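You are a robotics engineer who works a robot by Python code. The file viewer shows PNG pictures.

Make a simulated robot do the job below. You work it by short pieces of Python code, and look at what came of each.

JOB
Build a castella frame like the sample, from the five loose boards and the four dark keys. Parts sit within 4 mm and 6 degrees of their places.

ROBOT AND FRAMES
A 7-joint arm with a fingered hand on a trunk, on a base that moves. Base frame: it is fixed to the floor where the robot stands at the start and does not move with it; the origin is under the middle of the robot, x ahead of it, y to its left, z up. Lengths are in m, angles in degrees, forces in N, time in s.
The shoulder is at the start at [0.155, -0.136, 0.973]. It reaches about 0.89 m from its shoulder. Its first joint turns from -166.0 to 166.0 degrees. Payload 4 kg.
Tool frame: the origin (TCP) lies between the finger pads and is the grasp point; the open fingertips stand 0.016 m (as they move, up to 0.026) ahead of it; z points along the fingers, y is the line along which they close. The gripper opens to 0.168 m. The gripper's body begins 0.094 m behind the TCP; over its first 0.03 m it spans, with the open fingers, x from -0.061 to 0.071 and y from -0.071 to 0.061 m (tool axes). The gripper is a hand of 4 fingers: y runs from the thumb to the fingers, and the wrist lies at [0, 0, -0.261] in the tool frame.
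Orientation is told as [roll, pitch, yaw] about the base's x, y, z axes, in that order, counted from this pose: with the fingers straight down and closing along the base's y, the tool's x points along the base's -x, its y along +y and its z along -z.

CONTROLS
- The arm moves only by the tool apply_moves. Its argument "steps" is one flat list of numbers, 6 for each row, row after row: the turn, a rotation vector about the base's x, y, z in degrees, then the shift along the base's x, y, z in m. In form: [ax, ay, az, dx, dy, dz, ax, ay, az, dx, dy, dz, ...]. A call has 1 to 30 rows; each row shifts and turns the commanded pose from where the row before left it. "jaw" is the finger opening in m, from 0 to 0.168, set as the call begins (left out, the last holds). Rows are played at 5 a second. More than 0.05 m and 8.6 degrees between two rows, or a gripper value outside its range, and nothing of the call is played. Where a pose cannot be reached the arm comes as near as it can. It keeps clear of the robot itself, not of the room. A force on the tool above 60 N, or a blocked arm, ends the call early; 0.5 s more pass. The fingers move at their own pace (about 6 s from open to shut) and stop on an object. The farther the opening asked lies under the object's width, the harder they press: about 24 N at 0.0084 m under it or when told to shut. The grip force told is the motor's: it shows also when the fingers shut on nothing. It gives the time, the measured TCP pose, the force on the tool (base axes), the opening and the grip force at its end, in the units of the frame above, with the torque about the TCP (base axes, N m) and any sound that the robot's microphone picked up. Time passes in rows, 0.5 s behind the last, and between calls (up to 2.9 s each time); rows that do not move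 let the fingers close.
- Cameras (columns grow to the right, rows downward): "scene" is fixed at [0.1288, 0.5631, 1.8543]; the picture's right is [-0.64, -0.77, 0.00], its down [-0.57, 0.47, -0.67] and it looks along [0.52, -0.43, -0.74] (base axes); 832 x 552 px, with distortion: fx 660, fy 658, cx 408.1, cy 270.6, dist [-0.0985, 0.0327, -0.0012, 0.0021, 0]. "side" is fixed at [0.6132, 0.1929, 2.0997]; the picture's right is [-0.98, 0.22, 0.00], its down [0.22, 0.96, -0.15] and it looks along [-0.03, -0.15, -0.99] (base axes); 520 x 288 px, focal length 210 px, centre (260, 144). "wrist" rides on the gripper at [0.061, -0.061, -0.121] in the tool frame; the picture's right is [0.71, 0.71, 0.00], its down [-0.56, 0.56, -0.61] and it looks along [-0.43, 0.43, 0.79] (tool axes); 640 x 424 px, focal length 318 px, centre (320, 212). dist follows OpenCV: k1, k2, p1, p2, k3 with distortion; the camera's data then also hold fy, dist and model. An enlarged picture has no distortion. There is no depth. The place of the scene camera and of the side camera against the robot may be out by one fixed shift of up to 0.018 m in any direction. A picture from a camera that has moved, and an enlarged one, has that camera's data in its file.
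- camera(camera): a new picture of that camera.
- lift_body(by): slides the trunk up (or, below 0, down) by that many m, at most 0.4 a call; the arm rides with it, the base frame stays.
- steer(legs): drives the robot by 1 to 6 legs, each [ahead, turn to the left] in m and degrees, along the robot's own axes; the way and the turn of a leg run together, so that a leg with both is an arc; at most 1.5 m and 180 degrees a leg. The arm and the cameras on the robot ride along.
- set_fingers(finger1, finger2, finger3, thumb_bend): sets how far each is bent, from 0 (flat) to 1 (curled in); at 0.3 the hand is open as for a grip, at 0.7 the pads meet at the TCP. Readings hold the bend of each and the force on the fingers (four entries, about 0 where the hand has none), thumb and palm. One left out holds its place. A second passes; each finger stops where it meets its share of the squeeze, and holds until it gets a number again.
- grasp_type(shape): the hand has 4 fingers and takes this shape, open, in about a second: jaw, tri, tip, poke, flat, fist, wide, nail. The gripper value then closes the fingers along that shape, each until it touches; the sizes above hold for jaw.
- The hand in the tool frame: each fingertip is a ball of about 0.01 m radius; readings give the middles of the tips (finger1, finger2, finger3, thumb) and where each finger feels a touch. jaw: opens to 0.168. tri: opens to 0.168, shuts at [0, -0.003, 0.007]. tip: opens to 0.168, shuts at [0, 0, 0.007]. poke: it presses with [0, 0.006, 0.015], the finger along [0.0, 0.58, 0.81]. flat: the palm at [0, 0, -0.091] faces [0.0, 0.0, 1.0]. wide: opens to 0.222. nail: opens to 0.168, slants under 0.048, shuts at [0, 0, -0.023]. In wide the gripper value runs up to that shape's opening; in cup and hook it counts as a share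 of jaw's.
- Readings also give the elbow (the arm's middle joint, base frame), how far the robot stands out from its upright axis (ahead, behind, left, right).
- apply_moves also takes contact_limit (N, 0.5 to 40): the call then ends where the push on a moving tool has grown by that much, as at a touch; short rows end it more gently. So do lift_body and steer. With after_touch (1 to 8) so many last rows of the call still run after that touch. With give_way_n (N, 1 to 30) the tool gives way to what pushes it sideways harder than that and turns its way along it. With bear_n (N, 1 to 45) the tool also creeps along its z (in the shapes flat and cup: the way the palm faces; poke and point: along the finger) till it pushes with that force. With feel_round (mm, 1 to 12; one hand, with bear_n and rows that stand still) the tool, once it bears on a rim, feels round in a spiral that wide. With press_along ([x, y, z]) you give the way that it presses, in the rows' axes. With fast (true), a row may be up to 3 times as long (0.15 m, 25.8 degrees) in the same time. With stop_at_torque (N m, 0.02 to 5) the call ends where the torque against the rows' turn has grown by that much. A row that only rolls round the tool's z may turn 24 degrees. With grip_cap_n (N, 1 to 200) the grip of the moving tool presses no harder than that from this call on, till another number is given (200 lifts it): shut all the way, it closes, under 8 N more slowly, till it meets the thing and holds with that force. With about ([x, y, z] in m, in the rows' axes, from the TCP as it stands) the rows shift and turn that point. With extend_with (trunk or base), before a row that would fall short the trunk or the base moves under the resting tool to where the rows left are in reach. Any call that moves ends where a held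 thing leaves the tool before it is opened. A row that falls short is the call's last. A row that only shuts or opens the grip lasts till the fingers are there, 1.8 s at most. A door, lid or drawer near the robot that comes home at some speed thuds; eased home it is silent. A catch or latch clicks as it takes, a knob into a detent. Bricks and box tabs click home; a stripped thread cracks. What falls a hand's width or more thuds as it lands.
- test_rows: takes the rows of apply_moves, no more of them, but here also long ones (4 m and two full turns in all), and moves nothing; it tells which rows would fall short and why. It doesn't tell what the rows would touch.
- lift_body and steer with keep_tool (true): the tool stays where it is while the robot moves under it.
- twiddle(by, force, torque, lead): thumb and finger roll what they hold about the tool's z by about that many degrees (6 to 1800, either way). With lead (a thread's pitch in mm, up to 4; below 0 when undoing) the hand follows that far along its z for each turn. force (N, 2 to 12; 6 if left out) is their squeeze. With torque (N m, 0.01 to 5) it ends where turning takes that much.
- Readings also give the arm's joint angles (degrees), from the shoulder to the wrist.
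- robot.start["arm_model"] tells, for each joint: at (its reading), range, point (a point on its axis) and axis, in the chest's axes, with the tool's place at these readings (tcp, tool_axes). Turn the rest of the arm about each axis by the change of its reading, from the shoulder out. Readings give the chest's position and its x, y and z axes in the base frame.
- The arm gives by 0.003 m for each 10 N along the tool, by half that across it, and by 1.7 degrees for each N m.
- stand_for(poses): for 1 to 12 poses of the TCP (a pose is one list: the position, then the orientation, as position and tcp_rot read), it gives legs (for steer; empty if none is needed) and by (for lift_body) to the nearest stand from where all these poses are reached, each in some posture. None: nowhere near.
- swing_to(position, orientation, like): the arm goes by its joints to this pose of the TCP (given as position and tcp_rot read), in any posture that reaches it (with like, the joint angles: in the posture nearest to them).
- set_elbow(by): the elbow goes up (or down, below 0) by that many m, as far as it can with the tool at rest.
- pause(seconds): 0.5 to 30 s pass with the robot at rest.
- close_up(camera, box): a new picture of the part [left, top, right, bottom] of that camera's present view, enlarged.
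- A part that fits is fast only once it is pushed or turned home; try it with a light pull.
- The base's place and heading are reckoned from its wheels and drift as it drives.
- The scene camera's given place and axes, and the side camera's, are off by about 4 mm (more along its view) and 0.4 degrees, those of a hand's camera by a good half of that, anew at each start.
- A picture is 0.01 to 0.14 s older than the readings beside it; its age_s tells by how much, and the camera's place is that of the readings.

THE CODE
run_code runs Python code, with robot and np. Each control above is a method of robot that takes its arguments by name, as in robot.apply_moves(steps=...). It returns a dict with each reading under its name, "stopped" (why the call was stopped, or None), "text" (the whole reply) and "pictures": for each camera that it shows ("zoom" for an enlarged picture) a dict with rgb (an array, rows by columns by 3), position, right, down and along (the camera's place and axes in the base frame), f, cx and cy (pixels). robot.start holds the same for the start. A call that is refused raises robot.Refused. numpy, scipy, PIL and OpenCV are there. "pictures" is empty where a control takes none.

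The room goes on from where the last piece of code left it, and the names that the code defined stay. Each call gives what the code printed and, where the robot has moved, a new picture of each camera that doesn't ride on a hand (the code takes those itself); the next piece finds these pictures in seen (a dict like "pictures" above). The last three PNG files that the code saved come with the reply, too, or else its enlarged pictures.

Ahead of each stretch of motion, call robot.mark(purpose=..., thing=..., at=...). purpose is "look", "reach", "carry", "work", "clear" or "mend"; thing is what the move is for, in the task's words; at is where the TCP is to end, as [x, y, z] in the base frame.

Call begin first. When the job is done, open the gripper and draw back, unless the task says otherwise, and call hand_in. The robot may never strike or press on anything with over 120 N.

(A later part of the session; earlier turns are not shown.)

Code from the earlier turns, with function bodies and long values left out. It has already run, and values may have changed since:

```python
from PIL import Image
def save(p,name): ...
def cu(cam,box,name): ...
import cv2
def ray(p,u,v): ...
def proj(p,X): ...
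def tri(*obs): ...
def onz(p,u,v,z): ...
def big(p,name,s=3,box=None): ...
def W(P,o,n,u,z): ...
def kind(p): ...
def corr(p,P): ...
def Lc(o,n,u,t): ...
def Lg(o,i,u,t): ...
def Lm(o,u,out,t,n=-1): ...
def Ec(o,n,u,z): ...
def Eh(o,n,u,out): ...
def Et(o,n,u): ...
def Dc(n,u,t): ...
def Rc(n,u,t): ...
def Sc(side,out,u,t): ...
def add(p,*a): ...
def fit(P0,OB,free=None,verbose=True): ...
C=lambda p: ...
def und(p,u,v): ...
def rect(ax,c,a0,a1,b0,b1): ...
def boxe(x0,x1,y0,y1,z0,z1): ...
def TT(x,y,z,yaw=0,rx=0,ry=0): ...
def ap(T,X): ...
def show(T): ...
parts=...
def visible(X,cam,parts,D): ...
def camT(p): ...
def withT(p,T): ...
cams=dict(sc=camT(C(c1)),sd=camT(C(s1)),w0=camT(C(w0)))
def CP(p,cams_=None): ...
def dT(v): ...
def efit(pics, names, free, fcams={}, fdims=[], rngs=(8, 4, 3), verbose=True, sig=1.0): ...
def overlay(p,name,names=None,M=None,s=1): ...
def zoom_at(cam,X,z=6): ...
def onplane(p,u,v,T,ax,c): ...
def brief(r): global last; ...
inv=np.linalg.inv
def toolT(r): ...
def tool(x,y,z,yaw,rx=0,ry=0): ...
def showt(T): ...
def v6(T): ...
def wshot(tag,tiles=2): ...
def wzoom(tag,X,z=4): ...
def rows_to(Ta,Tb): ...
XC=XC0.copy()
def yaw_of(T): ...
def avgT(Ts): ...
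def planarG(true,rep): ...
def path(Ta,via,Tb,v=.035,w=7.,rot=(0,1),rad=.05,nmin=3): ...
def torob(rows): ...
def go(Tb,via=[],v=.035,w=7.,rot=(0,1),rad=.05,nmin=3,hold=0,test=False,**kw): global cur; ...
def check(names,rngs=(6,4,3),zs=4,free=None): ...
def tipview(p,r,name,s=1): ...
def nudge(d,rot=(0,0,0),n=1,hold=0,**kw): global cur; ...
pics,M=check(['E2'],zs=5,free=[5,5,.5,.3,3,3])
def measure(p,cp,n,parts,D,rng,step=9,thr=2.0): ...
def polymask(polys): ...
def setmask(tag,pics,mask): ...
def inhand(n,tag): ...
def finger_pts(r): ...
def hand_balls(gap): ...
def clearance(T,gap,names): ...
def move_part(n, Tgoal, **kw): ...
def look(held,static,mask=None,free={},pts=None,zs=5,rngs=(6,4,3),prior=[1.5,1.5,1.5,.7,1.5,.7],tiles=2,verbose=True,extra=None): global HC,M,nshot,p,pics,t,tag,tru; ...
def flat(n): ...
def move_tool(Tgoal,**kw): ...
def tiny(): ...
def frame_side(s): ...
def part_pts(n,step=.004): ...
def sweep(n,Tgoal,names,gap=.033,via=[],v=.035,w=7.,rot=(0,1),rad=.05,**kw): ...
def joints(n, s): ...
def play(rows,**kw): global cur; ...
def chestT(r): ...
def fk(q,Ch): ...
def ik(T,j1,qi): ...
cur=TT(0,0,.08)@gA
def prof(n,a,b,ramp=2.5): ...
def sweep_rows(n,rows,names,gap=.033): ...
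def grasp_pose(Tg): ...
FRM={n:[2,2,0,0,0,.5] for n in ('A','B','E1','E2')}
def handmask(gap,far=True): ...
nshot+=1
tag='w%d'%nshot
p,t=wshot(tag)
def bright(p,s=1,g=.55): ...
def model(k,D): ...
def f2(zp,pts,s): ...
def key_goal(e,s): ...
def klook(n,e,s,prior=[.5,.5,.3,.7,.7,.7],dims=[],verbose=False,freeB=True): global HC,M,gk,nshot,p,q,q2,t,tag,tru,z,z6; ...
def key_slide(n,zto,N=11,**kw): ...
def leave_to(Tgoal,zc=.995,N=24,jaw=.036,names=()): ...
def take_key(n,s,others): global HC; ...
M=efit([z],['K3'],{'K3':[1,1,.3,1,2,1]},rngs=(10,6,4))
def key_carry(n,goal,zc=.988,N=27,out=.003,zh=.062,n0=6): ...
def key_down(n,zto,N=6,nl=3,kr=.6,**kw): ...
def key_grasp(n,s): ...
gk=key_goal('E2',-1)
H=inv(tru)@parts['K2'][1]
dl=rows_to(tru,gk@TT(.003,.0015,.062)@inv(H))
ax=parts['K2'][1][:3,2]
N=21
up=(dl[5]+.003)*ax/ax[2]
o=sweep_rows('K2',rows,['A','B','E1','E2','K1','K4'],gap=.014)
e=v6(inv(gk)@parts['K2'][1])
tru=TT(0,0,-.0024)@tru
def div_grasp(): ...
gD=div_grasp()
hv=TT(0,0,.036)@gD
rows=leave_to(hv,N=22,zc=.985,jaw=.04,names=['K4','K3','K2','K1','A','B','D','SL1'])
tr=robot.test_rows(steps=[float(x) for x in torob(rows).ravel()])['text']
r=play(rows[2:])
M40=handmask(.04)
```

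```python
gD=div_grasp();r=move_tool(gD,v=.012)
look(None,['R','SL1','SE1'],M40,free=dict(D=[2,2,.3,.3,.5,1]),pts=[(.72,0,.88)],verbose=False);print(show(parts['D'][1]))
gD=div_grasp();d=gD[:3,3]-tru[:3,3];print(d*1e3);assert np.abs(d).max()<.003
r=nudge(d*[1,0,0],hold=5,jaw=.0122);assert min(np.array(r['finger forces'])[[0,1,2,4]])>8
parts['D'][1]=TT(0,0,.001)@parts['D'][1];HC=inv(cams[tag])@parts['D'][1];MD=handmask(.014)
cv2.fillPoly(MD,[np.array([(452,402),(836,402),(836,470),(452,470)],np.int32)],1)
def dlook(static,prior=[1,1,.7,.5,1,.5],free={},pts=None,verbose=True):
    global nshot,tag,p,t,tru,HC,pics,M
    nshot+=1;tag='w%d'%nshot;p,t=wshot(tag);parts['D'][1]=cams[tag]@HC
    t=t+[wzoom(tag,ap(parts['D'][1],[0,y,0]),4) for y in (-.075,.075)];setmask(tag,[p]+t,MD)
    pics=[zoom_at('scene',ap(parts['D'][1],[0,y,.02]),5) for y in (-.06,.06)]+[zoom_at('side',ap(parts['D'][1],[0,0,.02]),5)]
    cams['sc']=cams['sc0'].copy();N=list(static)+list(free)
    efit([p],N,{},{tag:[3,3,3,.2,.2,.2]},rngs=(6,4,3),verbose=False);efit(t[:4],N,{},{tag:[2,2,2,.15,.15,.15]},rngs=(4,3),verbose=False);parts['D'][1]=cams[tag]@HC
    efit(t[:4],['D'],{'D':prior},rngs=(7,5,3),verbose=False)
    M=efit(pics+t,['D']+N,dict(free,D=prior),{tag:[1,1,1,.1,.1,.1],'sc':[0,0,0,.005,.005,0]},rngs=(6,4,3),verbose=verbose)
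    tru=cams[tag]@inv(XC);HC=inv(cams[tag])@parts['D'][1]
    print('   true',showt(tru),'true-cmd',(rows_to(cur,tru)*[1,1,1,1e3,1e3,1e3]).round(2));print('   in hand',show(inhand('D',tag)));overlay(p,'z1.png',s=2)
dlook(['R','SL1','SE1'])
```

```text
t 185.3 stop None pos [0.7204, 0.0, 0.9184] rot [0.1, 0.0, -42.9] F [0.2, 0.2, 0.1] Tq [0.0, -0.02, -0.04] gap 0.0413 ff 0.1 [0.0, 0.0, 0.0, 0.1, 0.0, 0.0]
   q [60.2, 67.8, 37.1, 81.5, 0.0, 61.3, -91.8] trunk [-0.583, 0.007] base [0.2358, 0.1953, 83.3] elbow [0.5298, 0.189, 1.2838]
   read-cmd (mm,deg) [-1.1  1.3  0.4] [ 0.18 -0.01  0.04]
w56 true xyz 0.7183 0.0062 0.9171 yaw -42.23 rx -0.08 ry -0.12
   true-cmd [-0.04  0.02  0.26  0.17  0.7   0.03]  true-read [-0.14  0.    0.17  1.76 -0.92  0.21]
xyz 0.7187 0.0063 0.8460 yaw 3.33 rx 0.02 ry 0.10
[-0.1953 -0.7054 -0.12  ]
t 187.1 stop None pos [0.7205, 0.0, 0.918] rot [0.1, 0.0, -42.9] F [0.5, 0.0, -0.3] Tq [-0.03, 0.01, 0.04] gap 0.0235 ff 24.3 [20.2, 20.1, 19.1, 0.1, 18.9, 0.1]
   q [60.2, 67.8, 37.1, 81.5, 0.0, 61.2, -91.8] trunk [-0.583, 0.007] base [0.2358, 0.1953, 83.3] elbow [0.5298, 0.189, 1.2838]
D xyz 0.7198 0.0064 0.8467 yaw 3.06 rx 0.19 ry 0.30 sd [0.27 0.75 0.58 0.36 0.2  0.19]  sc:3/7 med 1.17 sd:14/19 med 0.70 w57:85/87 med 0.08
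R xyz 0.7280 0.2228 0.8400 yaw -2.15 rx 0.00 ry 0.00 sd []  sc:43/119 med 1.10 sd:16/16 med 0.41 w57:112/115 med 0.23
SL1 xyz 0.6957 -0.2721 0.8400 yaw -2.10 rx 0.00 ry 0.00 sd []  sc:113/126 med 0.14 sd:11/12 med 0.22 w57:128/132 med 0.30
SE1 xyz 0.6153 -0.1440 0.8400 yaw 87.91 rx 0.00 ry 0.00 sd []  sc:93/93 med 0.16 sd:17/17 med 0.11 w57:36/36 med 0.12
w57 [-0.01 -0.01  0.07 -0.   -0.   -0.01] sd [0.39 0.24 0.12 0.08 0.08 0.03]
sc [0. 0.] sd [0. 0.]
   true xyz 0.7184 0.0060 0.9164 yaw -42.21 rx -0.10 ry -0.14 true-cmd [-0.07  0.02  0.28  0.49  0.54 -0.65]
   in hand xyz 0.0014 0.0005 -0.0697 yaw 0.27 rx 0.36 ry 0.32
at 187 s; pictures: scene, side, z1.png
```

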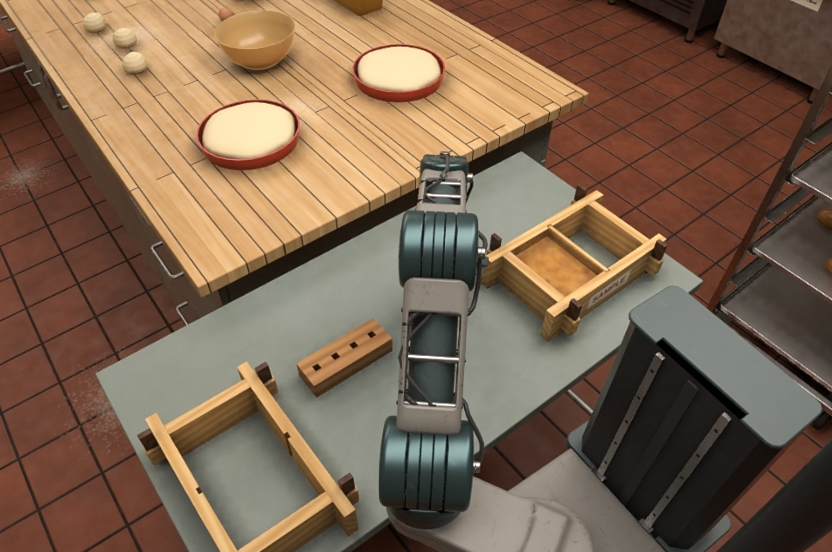

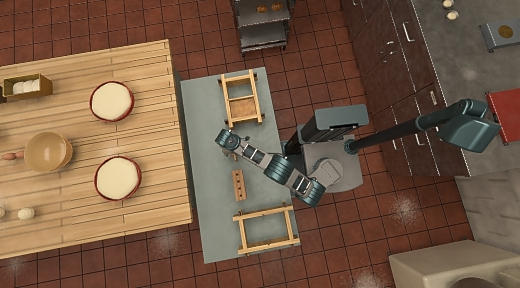

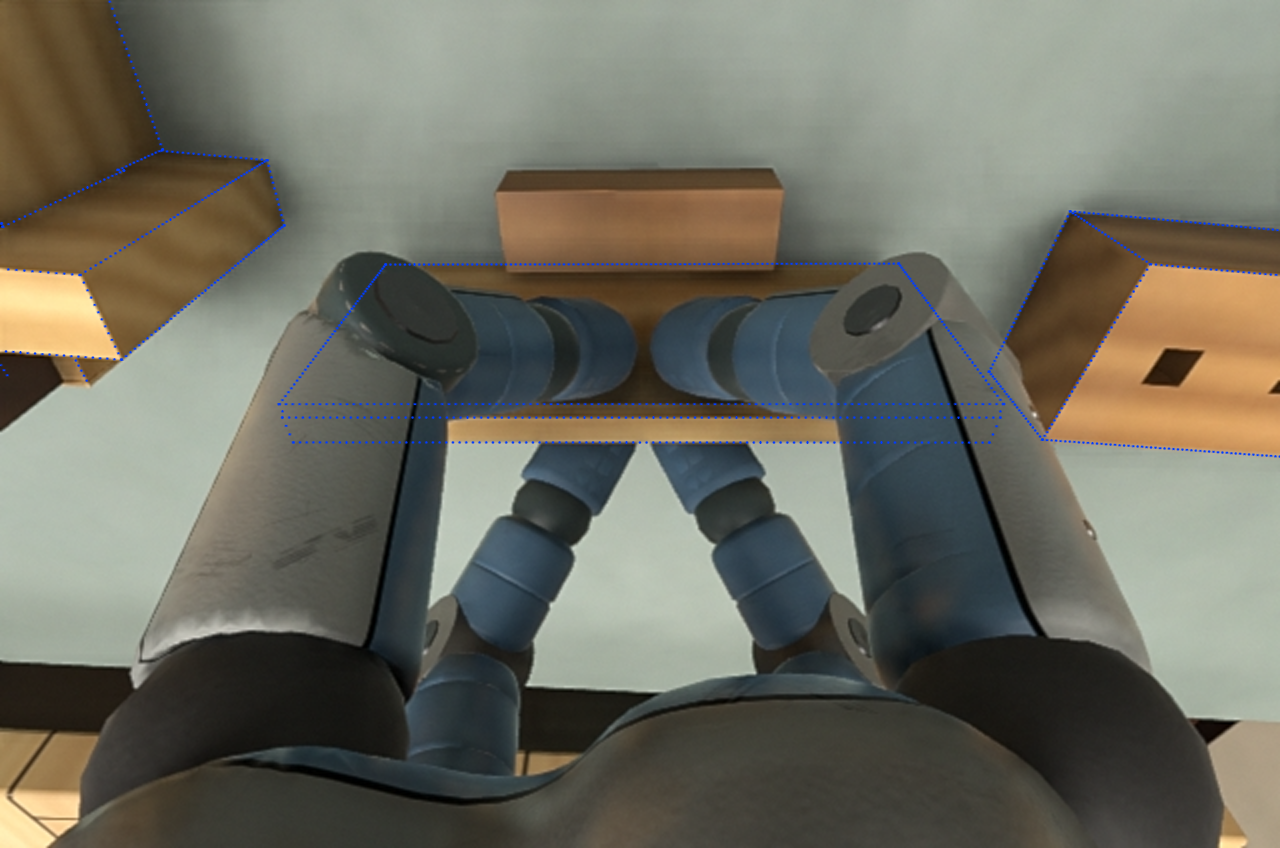

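```python
def div_goal():
    a=ap(parts['A'][1],[-.007,0,0]);b=ap(parts['B'][1],[-.007,0,0]);return TT(*((a+b)/2),np.degrees(np.arctan2(-(b-a)[0],(b-a)[1])))
gd=div_goal();print(show(gd))
dl=rows_to(tru,gd@TT(.0015,0,.087)@inv(parts['D'][1])@tru);N=25;up=.098
rows=np.zeros((N,6));rows[:,:3]=prof(N,5,N-4)[:,None]*dl[:3];rows[:,3:5]=prof(N,4,N-1,5)[:,None]*dl[3:5];rows[:,5]=prof(N,0,10,4)*up+prof(N,N-5,N,2.5)*(dl[5]-up)
o=sweep_rows('D',rows,['A','B','E1','E2','K1','K2','K3','K4','R','SL1'],gap=.014);print(rows[:4,5].sum());assert min(v[0] for v in o.values())>5
robot.mark(purpose='carry',thing='divider board',at=[0.630,0.482,0.91])
r=play(rows)
dlook(['A','B','E1','E2'])
print('err',v6(inv(gd)@parts['D'][1]));Image.fromarray(np.vstack([overlay(pics[0],None),overlay(pics[1],None)])).save('z2.png');overlay(pics[2],'z3.png',s=2);
```

```text
xyz 0.6312 0.4827 0.8400 yaw -2.17 rx 0.00 ry 0.00
25 rows; max step 0.0324 0.39 least clearance {'A': (10.2, 24), 'B': (10.2, 24), 'E1': (111.8, 24), 'E2': (79.8, 15), 'K1': (117.9, 23), 'K2': (71.9, 14), 'K3': (117.9, 23), 'K4': (114.0, 21), 'R': (50.8, 4), 'SL1': (34.1, 0)} to J1 0.369
0.03266666666666667
t 192.6 stop None pos [0.6361, 0.4767, 0.9979] rot [-0.1, -0.2, -47.8] F [-0.4, -0.1, -0.8] Tq [0.04, -0.02, 0.0] gap 0.0231 ff 23.9 [20.4, 20.1, 19.3, 0.0, 19.0, 0.1]
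   q [11.7, 60.6, 8.0, 107.9, 0.5, 64.0, -31.6] trunk [-0.583, 0.007] base [0.2358, 0.1953, 83.3] elbow [0.3656, 0.4302, 1.3498]
D xyz 0.6280 0.4826 0.9275 yaw -2.02 rx 0.20 ry 0.47 sd [0.21 0.17 0.44 0.19 0.09 0.12]  sc:291/297 med 0.08 sd:23/34 med 0.68 w58:135/138 med 0.12
A xyz 0.6280 0.3978 0.8400 yaw -92.05 rx 0.00 ry 0.00 sd []  sc:110/118 med 0.16 sd:94/98 med 0.13 w58:257/258 med 0.18
B xyz 0.6344 0.5676 0.8400 yaw 88.00 rx 0.00 ry 0.00 sd []  sc:201/201 med 0.18 sd:32/34 med 0.19 w58:258/260 med 0.17
E1 xyz 0.5064 0.4872 0.8400 yaw -2.18 rx 0.00 ry 0.00 sd []  sc:24/24 med 0.03 sd:43/45 med 0.05
E2 xyz 0.7565 0.4785 0.8400 yaw -2.16 rx 0.00 ry 0.00 sd []  sc:69/74 med 0.18 sd:59/60 med 0.12 w58:24/25 med 0.19
w58 [ 0.07  0.1   0.07  0.02 -0.02 -0.01] sd [0.25 0.22 0.13 0.06 0.05 0.05]
sc [0. 0.] sd [0. 0.]
   true xyz 0.6273 0.4831 0.9967 yaw -47.24 rx -0.15 ry -0.23 true-cmd [ 0.04  0.3   0.48 -3.18  0.94 -0.68]
   in hand xyz 0.0007 -0.0001 -0.0692 yaw 0.22 rx 0.47 ry 0.52
err [-3.18 -0.2  87.45  0.2   0.47  0.15]
at 193 s; pictures: scene, side, z1.png, z2.png, z3.png
```

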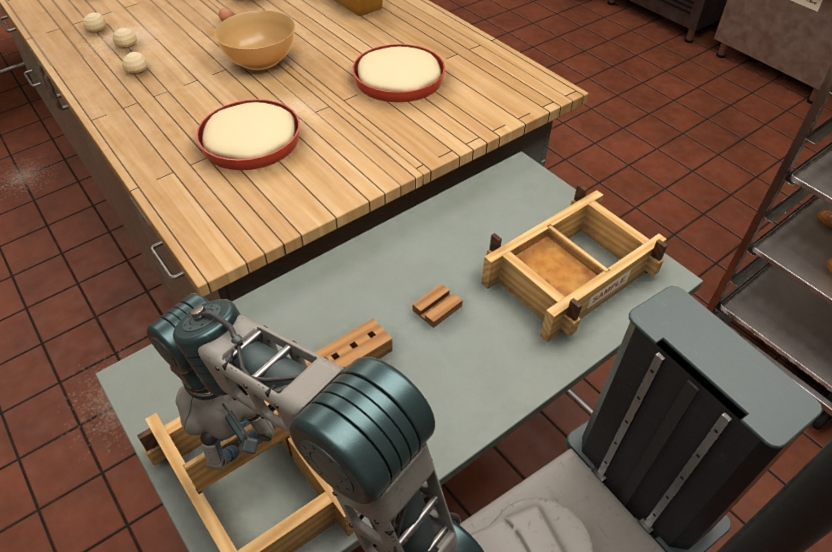

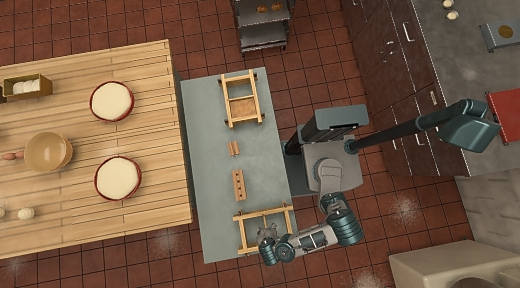

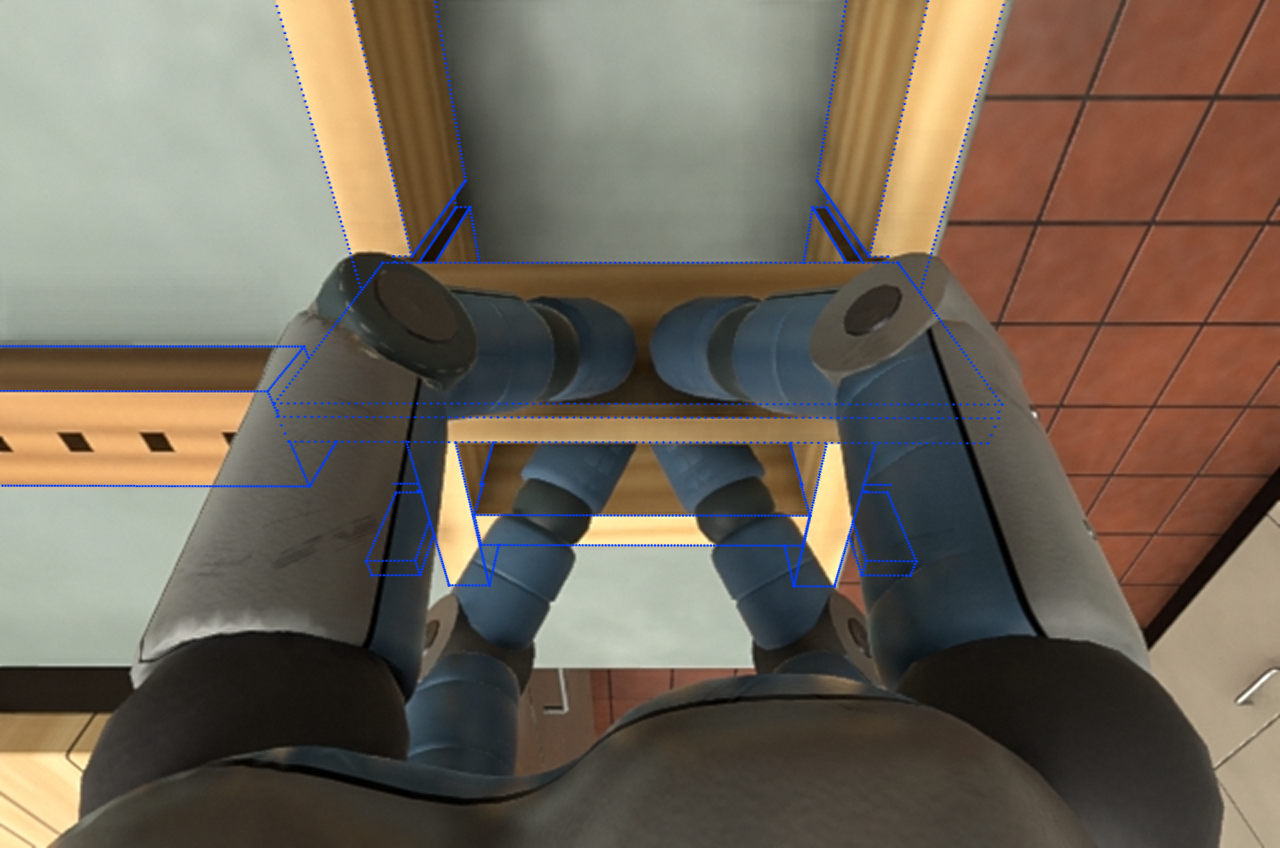

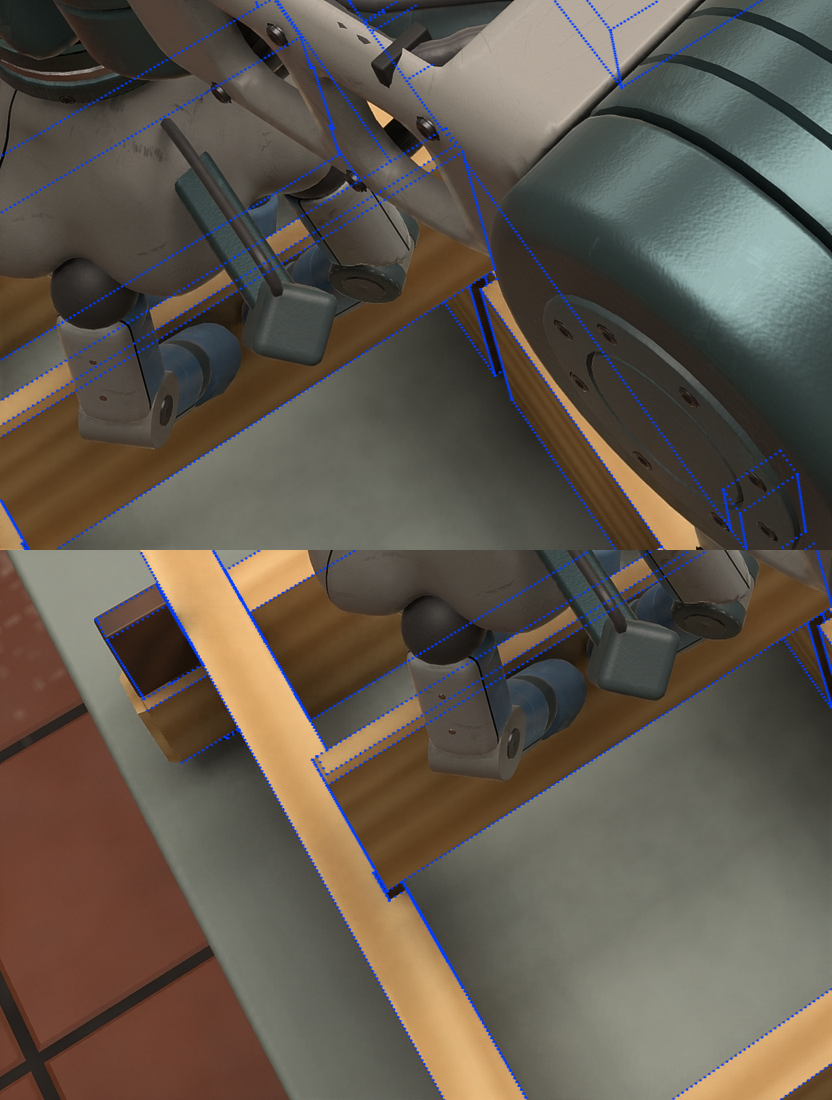

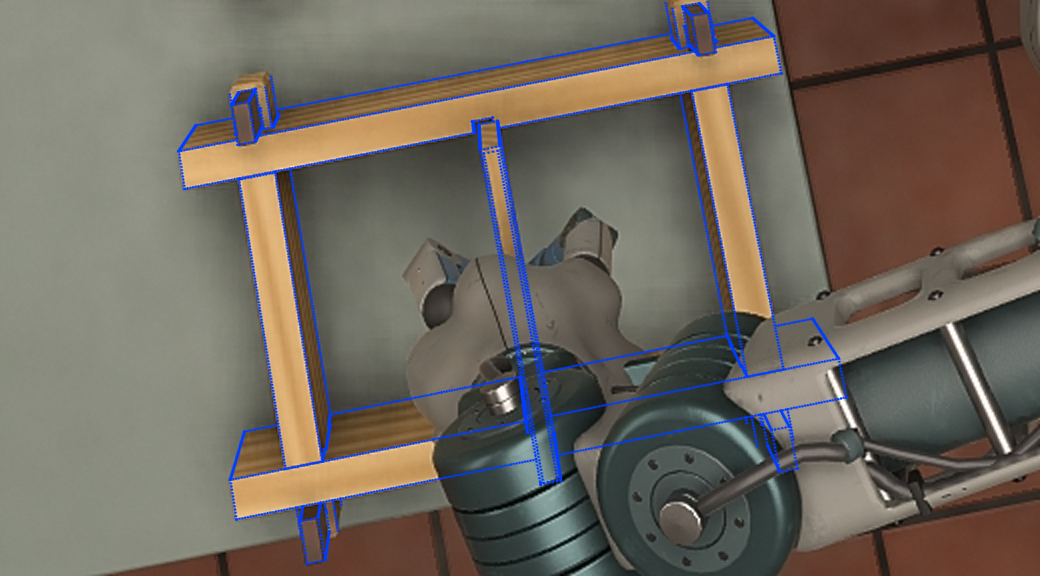

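```python
e=v6(inv(gd)@parts['D'][1])
r=move_part('D',gd@TT(0,0,.0812)@dT(np.r_[0,0,0,e[3:]*[.5,.3,1]]),nmin=3,hold=1)
dlook(['A','B','E1','E2'],prior=[.5,.5,.4,.3,.5,.3]);print('err',v6(inv(gd)@parts['D'][1]));overlay(pics[1],'z1.png');
```

```text
t 193.9 stop None pos [0.6383, 0.478, 0.9921] rot [0.0, -0.7, -48.3] F [0.2, 0.2, -0.1] Tq [0.0, 0.01, 0.02] gap 0.0231 ff 24.0 [20.9, 20.5, 19.5, 0.0, 18.9, 0.0]
   q [11.7, 60.4, 8.9, 108.1, 1.3, 62.7, -31.5] trunk [-0.583, 0.007] base [0.2358, 0.1953, 83.3] elbow [0.3689, 0.4274, 1.3518]
   read-cmd (mm,deg) [-2.1  1.8  0. ] [-0.09  0.19 -0.14]
D xyz 0.6319 0.4817 0.9213 yaw -2.58 rx -0.10 ry 0.09 sd [0.16 0.2  0.32 0.19 0.08 0.11]  sc:273/276 med 0.07 sd:25/34 med 0.63 w59:136/137 med 0.10
A xyz 0.6280 0.3978 0.8400 yaw -92.05 rx 0.00 ry 0.00 sd []  sc:103/122 med 0.16 sd:94/97 med 0.12 w59:267/268 med 0.20
B xyz 0.6344 0.5676 0.8400 yaw 88.00 rx 0.00 ry 0.00 sd []  sc:204/204 med 0.15 sd:31/33 med 0.18 w59:273/277 med 0.13
E1 xyz 0.5064 0.4872 0.8400 yaw -2.18 rx 0.00 ry 0.00 sd []  sc:25/25 med 0.10 sd:44/46 med 0.04
E2 xyz 0.7565 0.4785 0.8400 yaw -2.16 rx 0.00 ry 0.00 sd []  sc:70/73 med 0.23 sd:59/60 med 0.14 w59:25/25 med 0.10
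w59 [ 0.11  0.08  0.05  0.02 -0.02 -0.02] sd [0.24 0.21 0.12 0.06 0.05 0.04]
sc [0. 0.] sd [0. 0.]
   true xyz 0.6309 0.4826 0.9903 yaw -47.75 rx -0.12 ry -0.69 true-cmd [-0.17  0.29 -0.03 -2.4   0.27 -0.78]
   in hand xyz 0.0007 -0.0002 -0.0691 yaw 0.17 rx 0.47 ry 0.49
err [ 0.76 -0.92 81.25 -0.1   0.09 -0.41]
at 194 s; pictures: scene, side, z1.png
```

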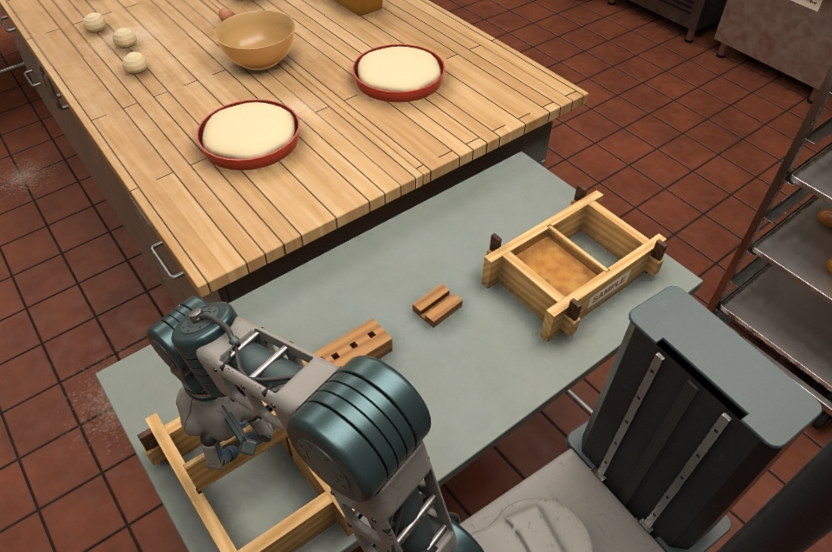

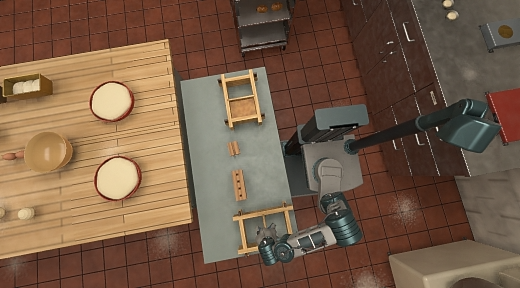

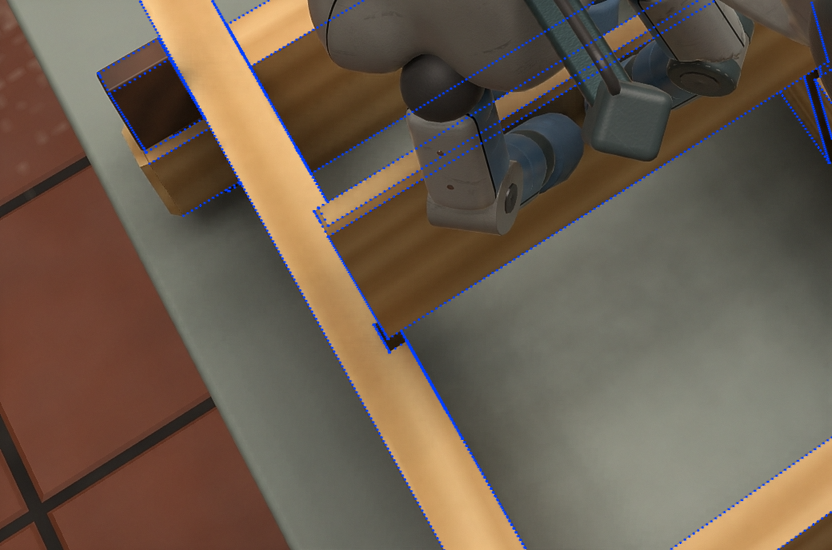

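```python
robot.mark(purpose='work',thing='divider board into the grooves',at=[0.630,0.483,0.909])
d=gd[:3,:3]@np.array([-.0007,.0008,0])
r=play([np.r_[0,0,.15,d+[0,0,-.0004]]]+[[0,0,0,0,0,-a*1e-3] for a in (1,1.5,2,2.5,3)],contact_limit=5)
dlook([],free={n:[.7,.7,0,0,0,.2] for n in FRM},prior=[.5,.5,.4,.3,.5,.3]);gd=div_goal();print('err',v6(inv(gd)@parts['D'][1]));overlay(pics[1],'z1.png');overlay(pics[2],'z2.png',s=2);
```

```text
t 195.6 stop None pos [0.6375, 0.4778, 0.982] rot [0.0, -0.7, -47.9] F [0.4, 0.5, -0.6] Tq [-0.02, -0.07, -0.01] gap 0.0231 ff 23.5 [20.1, 21.1, 19.9, 0.1, 20.1, 0.1]
   q [11.4, 60.6, 9.5, 109.5, 1.2, 60.6, -31.9] trunk [-0.583, 0.007] base [0.2358, 0.1953, 83.3] elbow [0.3718, 0.4287, 1.352]
D xyz 0.6311 0.4823 0.9112 yaw -2.17 rx -0.08 ry -0.46 sd [0.18 0.23 0.32 0.2  0.08 0.12]  sc:265/272 med 0.09 sd:28/34 med 0.64 w60:142/146 med 0.12
A xyz 0.6281 0.3979 0.8400 yaw -92.04 rx 0.00 ry 0.00 sd [0.12 0.19 0.07]  sc:95/113 med 0.13 sd:94/97 med 0.09 w60:261/264 med 0.19
B xyz 0.6344 0.5676 0.8400 yaw 88.01 rx 0.00 ry 0.00 sd [0.1  0.2  0.04]  sc:207/207 med 0.12 sd:33/35 med 0.11 w60:263/264 med 0.12
E1 xyz 0.5065 0.4872 0.8400 yaw -2.17 rx 0.00 ry 0.00 sd [0.14 0.41 0.16]  sc:39/39 med 0.06 sd:45/46 med 0.05
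E2 xyz 0.7567 0.4786 0.8400 yaw -2.14 rx 0.00 ry 0.00 sd [0.19 0.21 0.13]  sc:69/77 med 0.14 sd:58/60 med 0.06 w60:26/27 med 0.10
w60 [0.02 0.11 0.01 0.01 0.01 0.  ] sd [0.25 0.23 0.17 0.06 0.05 0.06]
sc [-0.  0.] sd [0. 0.]
   true xyz 0.6294 0.4832 0.9801 yaw -47.28 rx -0.08 ry -0.73 true-cmd [-0.17  0.23  0.29 -3.15  0.01 -0.61]
   in hand xyz 0.0011 -0.0001 -0.0689 yaw 0.10 rx 0.50 ry -0.01
err [-0.14 -0.45 71.22 -0.08 -0.46 -0.02]
at 196 s; pictures: scene, side, z1.png, z2.png
```

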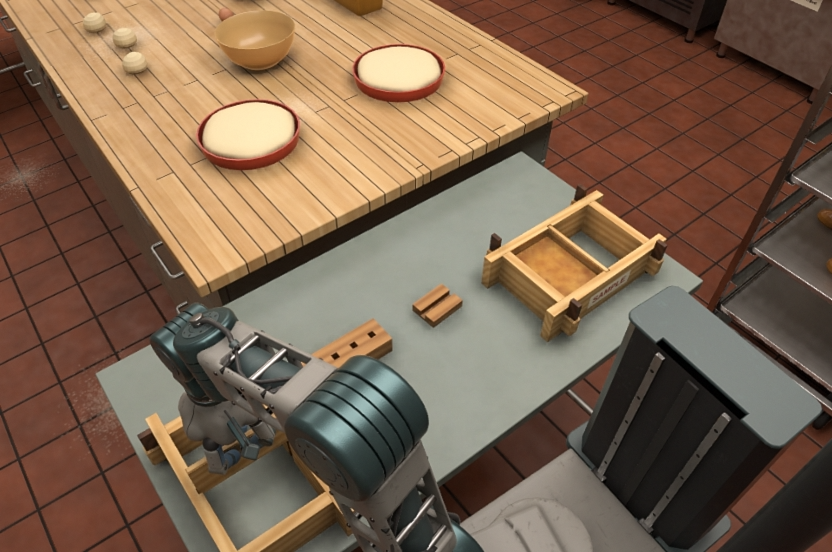

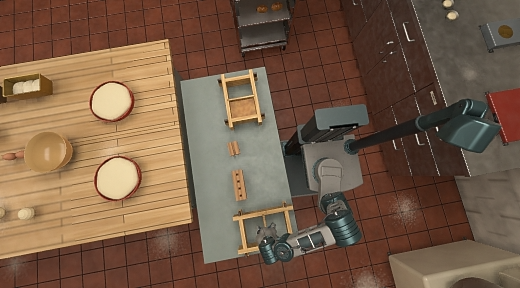

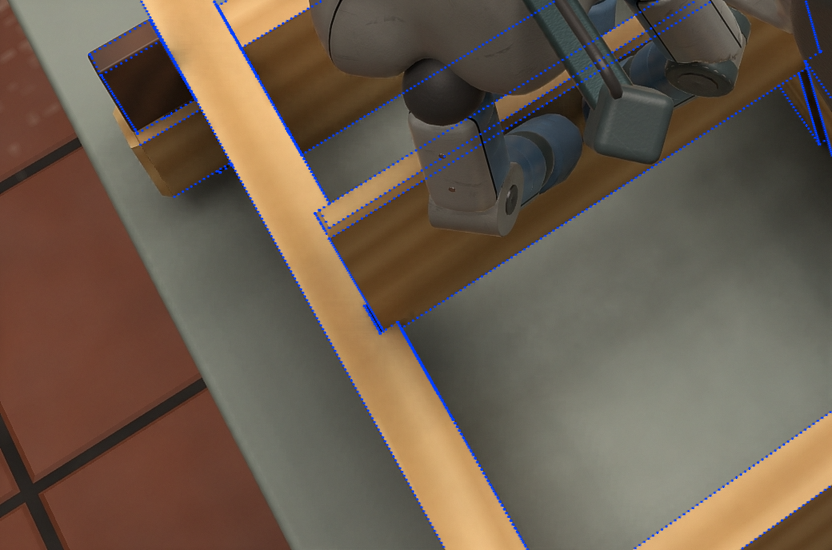

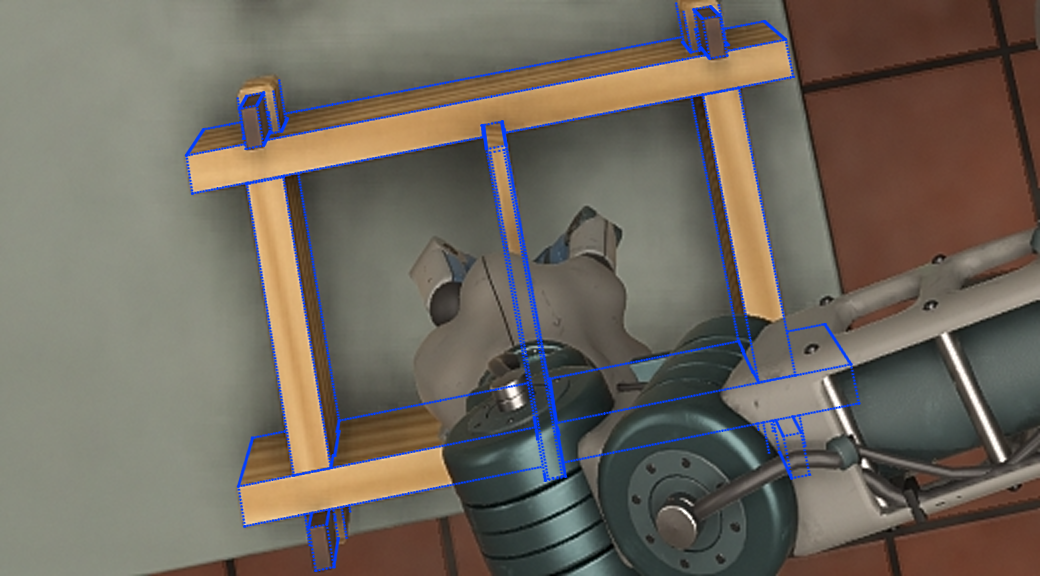

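```python
N=17;rows=np.zeros((N+2,6));rows[:N,3:]=prof(N,0,4,1)[:,None]*(gd[:3,:3]@[.0005,.0003,0]);rows[:N,5]=-prof(N,0,N,2.5)*.0716
r=play(rows,contact_limit=10)
dlook([],free={n:[.7,.7,0,0,0,.2] for n in FRM},prior=[.5,.5,.6,.3,.5,.3]);gd=div_goal();print('err',v6(inv(gd)@parts['D'][1]));overlay(pics[1],'z2.png');print(clearance(tru,.04,['A','B','E1','E2']))
```

```text
t 199.9 stop None pos [0.6383, 0.4783, 0.9109] rot [0.0, -0.7, -47.9] F [0.3, 0.6, -0.7] Tq [0.03, -0.06, 0.02] gap 0.023 ff 23.3 [20.3, 20.4, 19.9, 0.1, 19.9, 0.0]
   q [7.6, 65.3, 19.0, 112.5, 0.9, 48.1, -32.3] trunk [-0.583, 0.007] base [0.2358, 0.1953, 83.3] elbow [0.4018, 0.437, 1.3306]
   mean force [0.11, -0.26, -0.6]
D xyz 0.6311 0.4828 0.8393 yaw -2.17 rx -0.14 ry 0.20 sd [0.21 0.41 0.43 0.24 0.1  0.13]  sc:239/266 med 0.13 sd:20/26 med 0.74 w61:137/139 med 0.14
A xyz 0.6281 0.3979 0.8400 yaw -92.06 rx 0.00 ry 0.00 sd [0.16 0.63 0.09]  sc:11/20 med 0.79 sd:94/97 med 0.11 w61:274/274 med 0.11
B xyz 0.6345 0.5677 0.8400 yaw 88.01 rx 0.00 ry 0.00 sd [0.1  0.3  0.04]  sc:244/244 med 0.12 sd:37/37 med 0.11 w61:277/278 med 0.11
E1 xyz 0.5065 0.4875 0.8400 yaw -2.16 rx 0.00 ry 0.00 sd [0.11 0.43 0.1 ]  sc:109/109 med 0.05 sd:40/41 med 0.06
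E2 xyz 0.7566 0.4786 0.8400 yaw -2.13 rx 0.00 ry 0.00 sd [0.21 0.3  0.13]  sc:35/40 med 0.08 sd:58/59 med 0.06 w61:20/21 med 0.13
w61 [ 0.02 -0.04 -0.03 -0.01 -0.    0.01] sd [0.19 0.23 0.17 0.06 0.05 0.05]
sc [ 0. -0.] sd [0. 0.]
   true xyz 0.6303 0.4836 0.9082 yaw -47.29 rx -0.14 ry -0.68 true-cmd [-0.17  0.3   0.27 -2.76  0.18 -0.94]
   in hand xyz 0.0003 -0.0001 -0.0689 yaw 0.12 rx 0.44 ry 0.58
err [-0.17  0.06 -0.67 -0.14  0.2   0.02]
{'A': 29.6, 'B': 27.0, 'E1': 61.9, 'E2': 64.8}
at 200 s; pictures: scene, side, z1.png, z2.png
```

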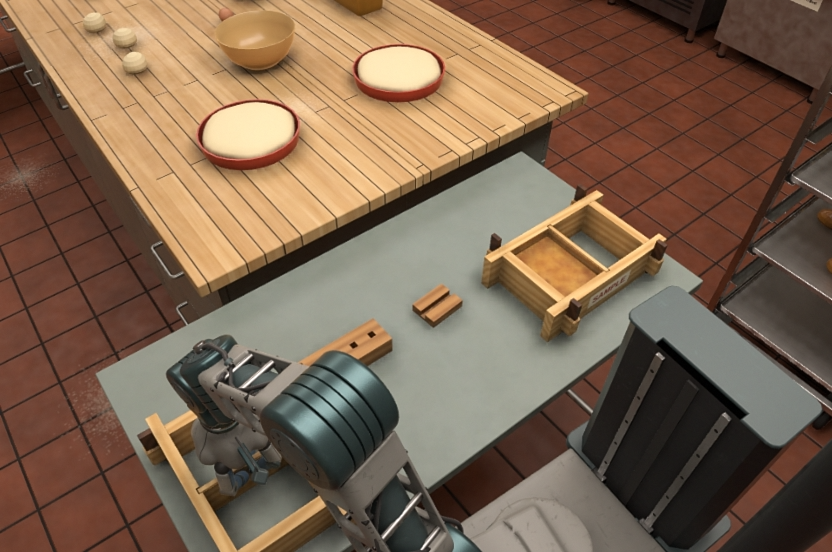

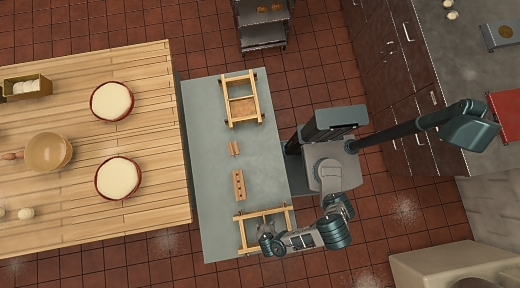

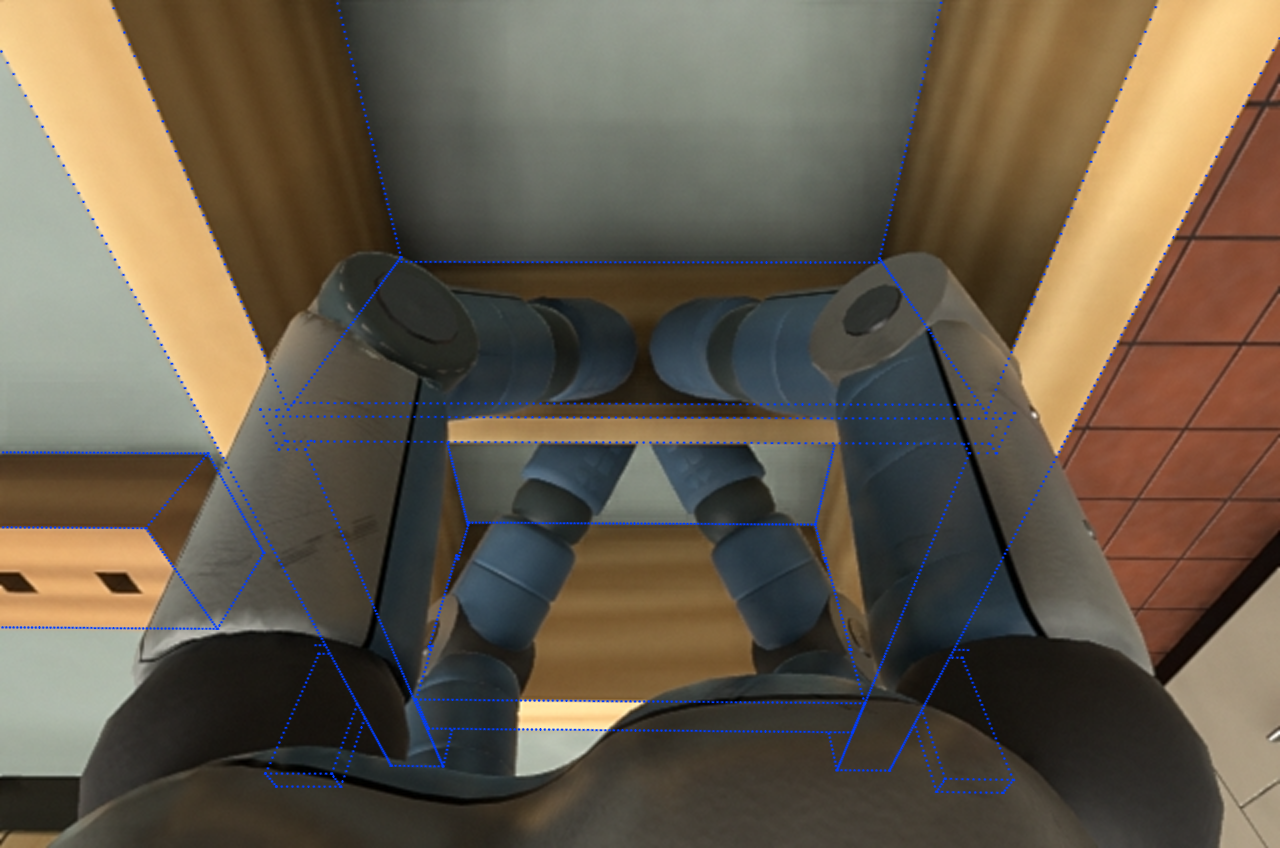

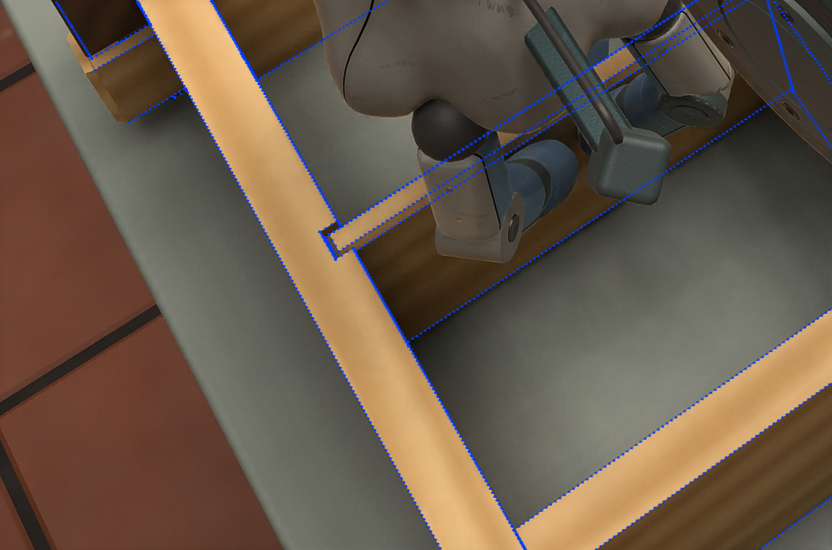

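```python
robot.mark(purpose='clear',thing='divider board',at=[0.62,0.18,1.06])
r=nudge([0,0,-.0007],hold=1,jaw=.045)
N=18;rows=np.zeros((N,6));rows[:,5]=prof(N,0,12,3)*.15;rows[:,3:5]=prof(N,5,N,4)[:,None]*[-.01,-.30]
o=sweep_rows(None,rows,['A','B','E1','E2','D','K1','K2','K3','K4'],gap=.08);assert min(v[0] for v in o.values())>8
r=play(rows,jaw=.1)
cams['sc']=cams['sc0'].copy();parts['D'][1]=div_goal()
pics=[zoom_at('scene',np.array(X),5) for X in ((.75,.39,.89),(.75,.56,.89),(.63,.42,.89),(.63,.54,.89),(.52,.40,.89),(.52,.5,.89))]+[zoom_at('side',np.array([.63,.49,.91]),4.2),zoom_at('side',np.array([.53,.57,.91]),7)]
fr={n:[2,2,1,1,1,1] for n in ('A','B','E1','E2','D','K1','K2','K3','K4')}
M=efit(pics,list(fr)+['R'],fr,{'sc':[0,0,0,.005,.005,0]},rngs=(6,4,3))
F=div_goal()
ideal=dict(A=TT(0,-.085,0,-90),B=TT(0,.085,0,90),E1=TT(-.125,0,0),E2=TT(.125,0,0),D=np.eye(4),K1=TT(-.125,-.1008,.06,-90),K2=TT(.125,-.1008,.06,-90),K3=TT(-.125,.1008,.06,90),K4=TT(.125,.1008,.06,90))
for n,T in ideal.items(): print(n,'off (mm, deg)',v6(inv(F@T)@parts[n][1]))
check(['R','SL1','SL2','SE1','SE2']);
save(zoom_at('scene',np.array([.64,.47,.89]),2.6),'z1.png');big(pics[-2],'z2.png',2);big(pics[-1],'z3.png',2)
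```

```text
t 201.4 stop None pos [0.6384, 0.4783, 0.9104] rot [0.0, -0.7, -47.9] F [0.3, -0.8, 0.1] Tq [0.0, 0.0, -0.01] gap 0.0461 ff 0.0 [0.0, 0.0, 0.0, 0.0, 0.0, 0.0]
   q [7.6, 65.2, 19.1, 112.5, 0.9, 48.0, -32.4] trunk [-0.583, 0.007] base [0.2358, 0.1953, 83.3] elbow [0.4018, 0.437, 1.3306]
18 rows; max step 0.0361 0.0 least clearance {'A': (21.3, 0), 'B': (18.8, 0), 'E1': (56.6, 0), 'E2': (59.4, 0), 'D': (19.7, 0), 'K1': (68.1, 0), 'K2': (70.2, 0), 'K3': (66.4, 0), 'K4': (67.8, 0)} to J1 0.317
t 205.4 stop None pos [0.6251, 0.1781, 1.0594] rot [0.0, -0.6, -47.9] F [-0.3, -1.3, -0.2] Tq [-0.01, -0.03, 0.03] gap 0.0997 ff 0.1 [0.0, 0.0, 0.0, 0.1, 0.0, 0.0]
   q [38.5, 81.1, 0.8, 104.1, 0.4, 74.4, -78.9] trunk [-0.583, 0.007] base [0.2358, 0.1953, 83.3] elbow [0.3921, 0.3509, 1.3615]
A xyz 0.6281 0.3979 0.8399 yaw -92.03 rx 0.01 ry 0.05 sd [0.13 0.4  0.64 0.13 0.06 0.03]  sc:714/756 med 0.10 sd:76/78 med 0.06
B xyz 0.6342 0.5676 0.8404 yaw 88.01 rx 0.07 ry 0.06 sd [0.11 0.36 0.46 0.19 0.06 0.03]  sc:537/538 med 0.06 sd:195/205 med 0.09
E1 xyz 0.5064 0.4873 0.8401 yaw -2.15 rx 0.09 ry 0.00 sd [0.21 0.5  0.52 0.43 0.09 0.18]  sc:405/407 med 0.07 sd:80/91 med 0.14
E2 xyz 0.7566 0.4785 0.8399 yaw -2.23 rx -0.08 ry 0.01 sd [0.41 0.26 0.66 0.25 0.09 0.17]  sc:454/462 med 0.09 sd:45/46 med 0.10
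D xyz 0.6306 0.4835 0.8403 yaw -2.09 rx 0.06 ry 0.10 sd [0.26 0.68 0.51 0.53 0.06 0.28]  sc:1134/1147 med 0.10 sd:93/160 med 0.81
K1 xyz 0.5022 0.3866 0.8999 yaw -92.97 rx -0.46 ry -0.27 sd [0.38 0.48 0.96 0.4  0.58 0.81]  sc:88/114 med 0.38 sd:3/3 med 0.66
K2 xyz 0.7529 0.3780 0.8999 yaw -91.79 rx 0.03 ry -0.38 sd [0.52 0.77 0.93 0.7  0.82 0.93]  sc:27/37 med 0.27 sd:3/3 med 0.60
K3 xyz 0.5102 0.5880 0.9000 yaw 87.95 rx -0.02 ry -0.01 sd [1.81 0.84 1.   0.92 0.99 0.99]  sd:13/18 med 0.46
K4 xyz 0.7604 0.5781 0.9001 yaw 88.12 rx -0.07 ry -0.62 sd [0.24 0.65 0.9  0.42 0.56 0.84]  sc:60/71 med 0.28 sd:6/6 med 0.43
R xyz 0.7280 0.2228 0.8400 yaw -2.15 rx 0.00 ry 0.00 sd []  sc:106/108 med 0.35 sd:6/6 med 0.08
sc [-0.  0.] sd [0. 0.]
A off (mm, deg) [-0.1   0.   -0.27  0.01  0.05  0.01]
B off (mm, deg) [-0.1   0.01  0.26  0.07  0.06  0.05]
E1 off (mm, deg) [ 0.19  0.16 -0.06  0.09  0.   -0.11]
E2 off (mm, deg) [ 0.56  0.29 -0.28 -0.08  0.01 -0.19]
D off (mm, deg) [-0.51  0.79  0.1   0.06  0.1  -0.04]
K1 off (mm, deg) [-0.16 -0.43 -0.29 -0.46 -0.26 -0.92]
K2 off (mm, deg) [-0.45  0.39 -0.27  0.03 -0.38  0.25]
K3 off (mm, deg) [ 0.07 -0.44 -0.17 -0.02 -0.01 -0.  ]
K4 off (mm, deg) [-0.88 -0.8  -0.07 -0.07 -0.62  0.16]
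R xyz 0.7283 0.2229 0.8400 yaw -1.97 rx 0.00 ry 0.00 sd [0.18 0.2  0.22]  sc:111/111 med 0.03 sd:32/43 med 0.08
SL1 xyz 0.6957 -0.2720 0.8400 yaw -2.10 rx 0.00 ry 0.00 sd [0.08 0.23 0.05]  sc:477/553 med 0.11 sd:202/257 med 0.15
SL2 xyz 0.5257 -0.2658 0.8400 yaw 177.90 rx 0.00 ry 0.00 sd [0.06 0.24 0.04]  sc:612/627 med 0.08 sd:196/258 med 0.19
SE1 xyz 0.6151 -0.1439 0.8400 yaw 87.94 rx 0.00 ry 0.00 sd [0.08 0.35 0.09]  sc:369/379 med 0.07 sd:117/124 med 0.10
SE2 xyz 0.6057 -0.3939 0.8400 yaw 87.97 rx 0.00 ry 0.00 sd [0.11 0.34 0.12]  sc:307/311 med 0.09 sd:125/125 med 0.05
  moved R [0.35 0.11 0.   0.   0.   0.18]
  moved SL1 [-0.   0.1  0.   0.   0.   0. ]
  moved SL2 [-0.03 -0.08  0.    0.    0.   -0.01]
  moved SE1 [0.06 0.2  0.   0.   0.   0.02]
  moved SE2 [ 0.1   0.12  0.    0.    0.   -0.01]
at 205 s; pictures: scene, side, z1.png, z2.png, z3.png
```

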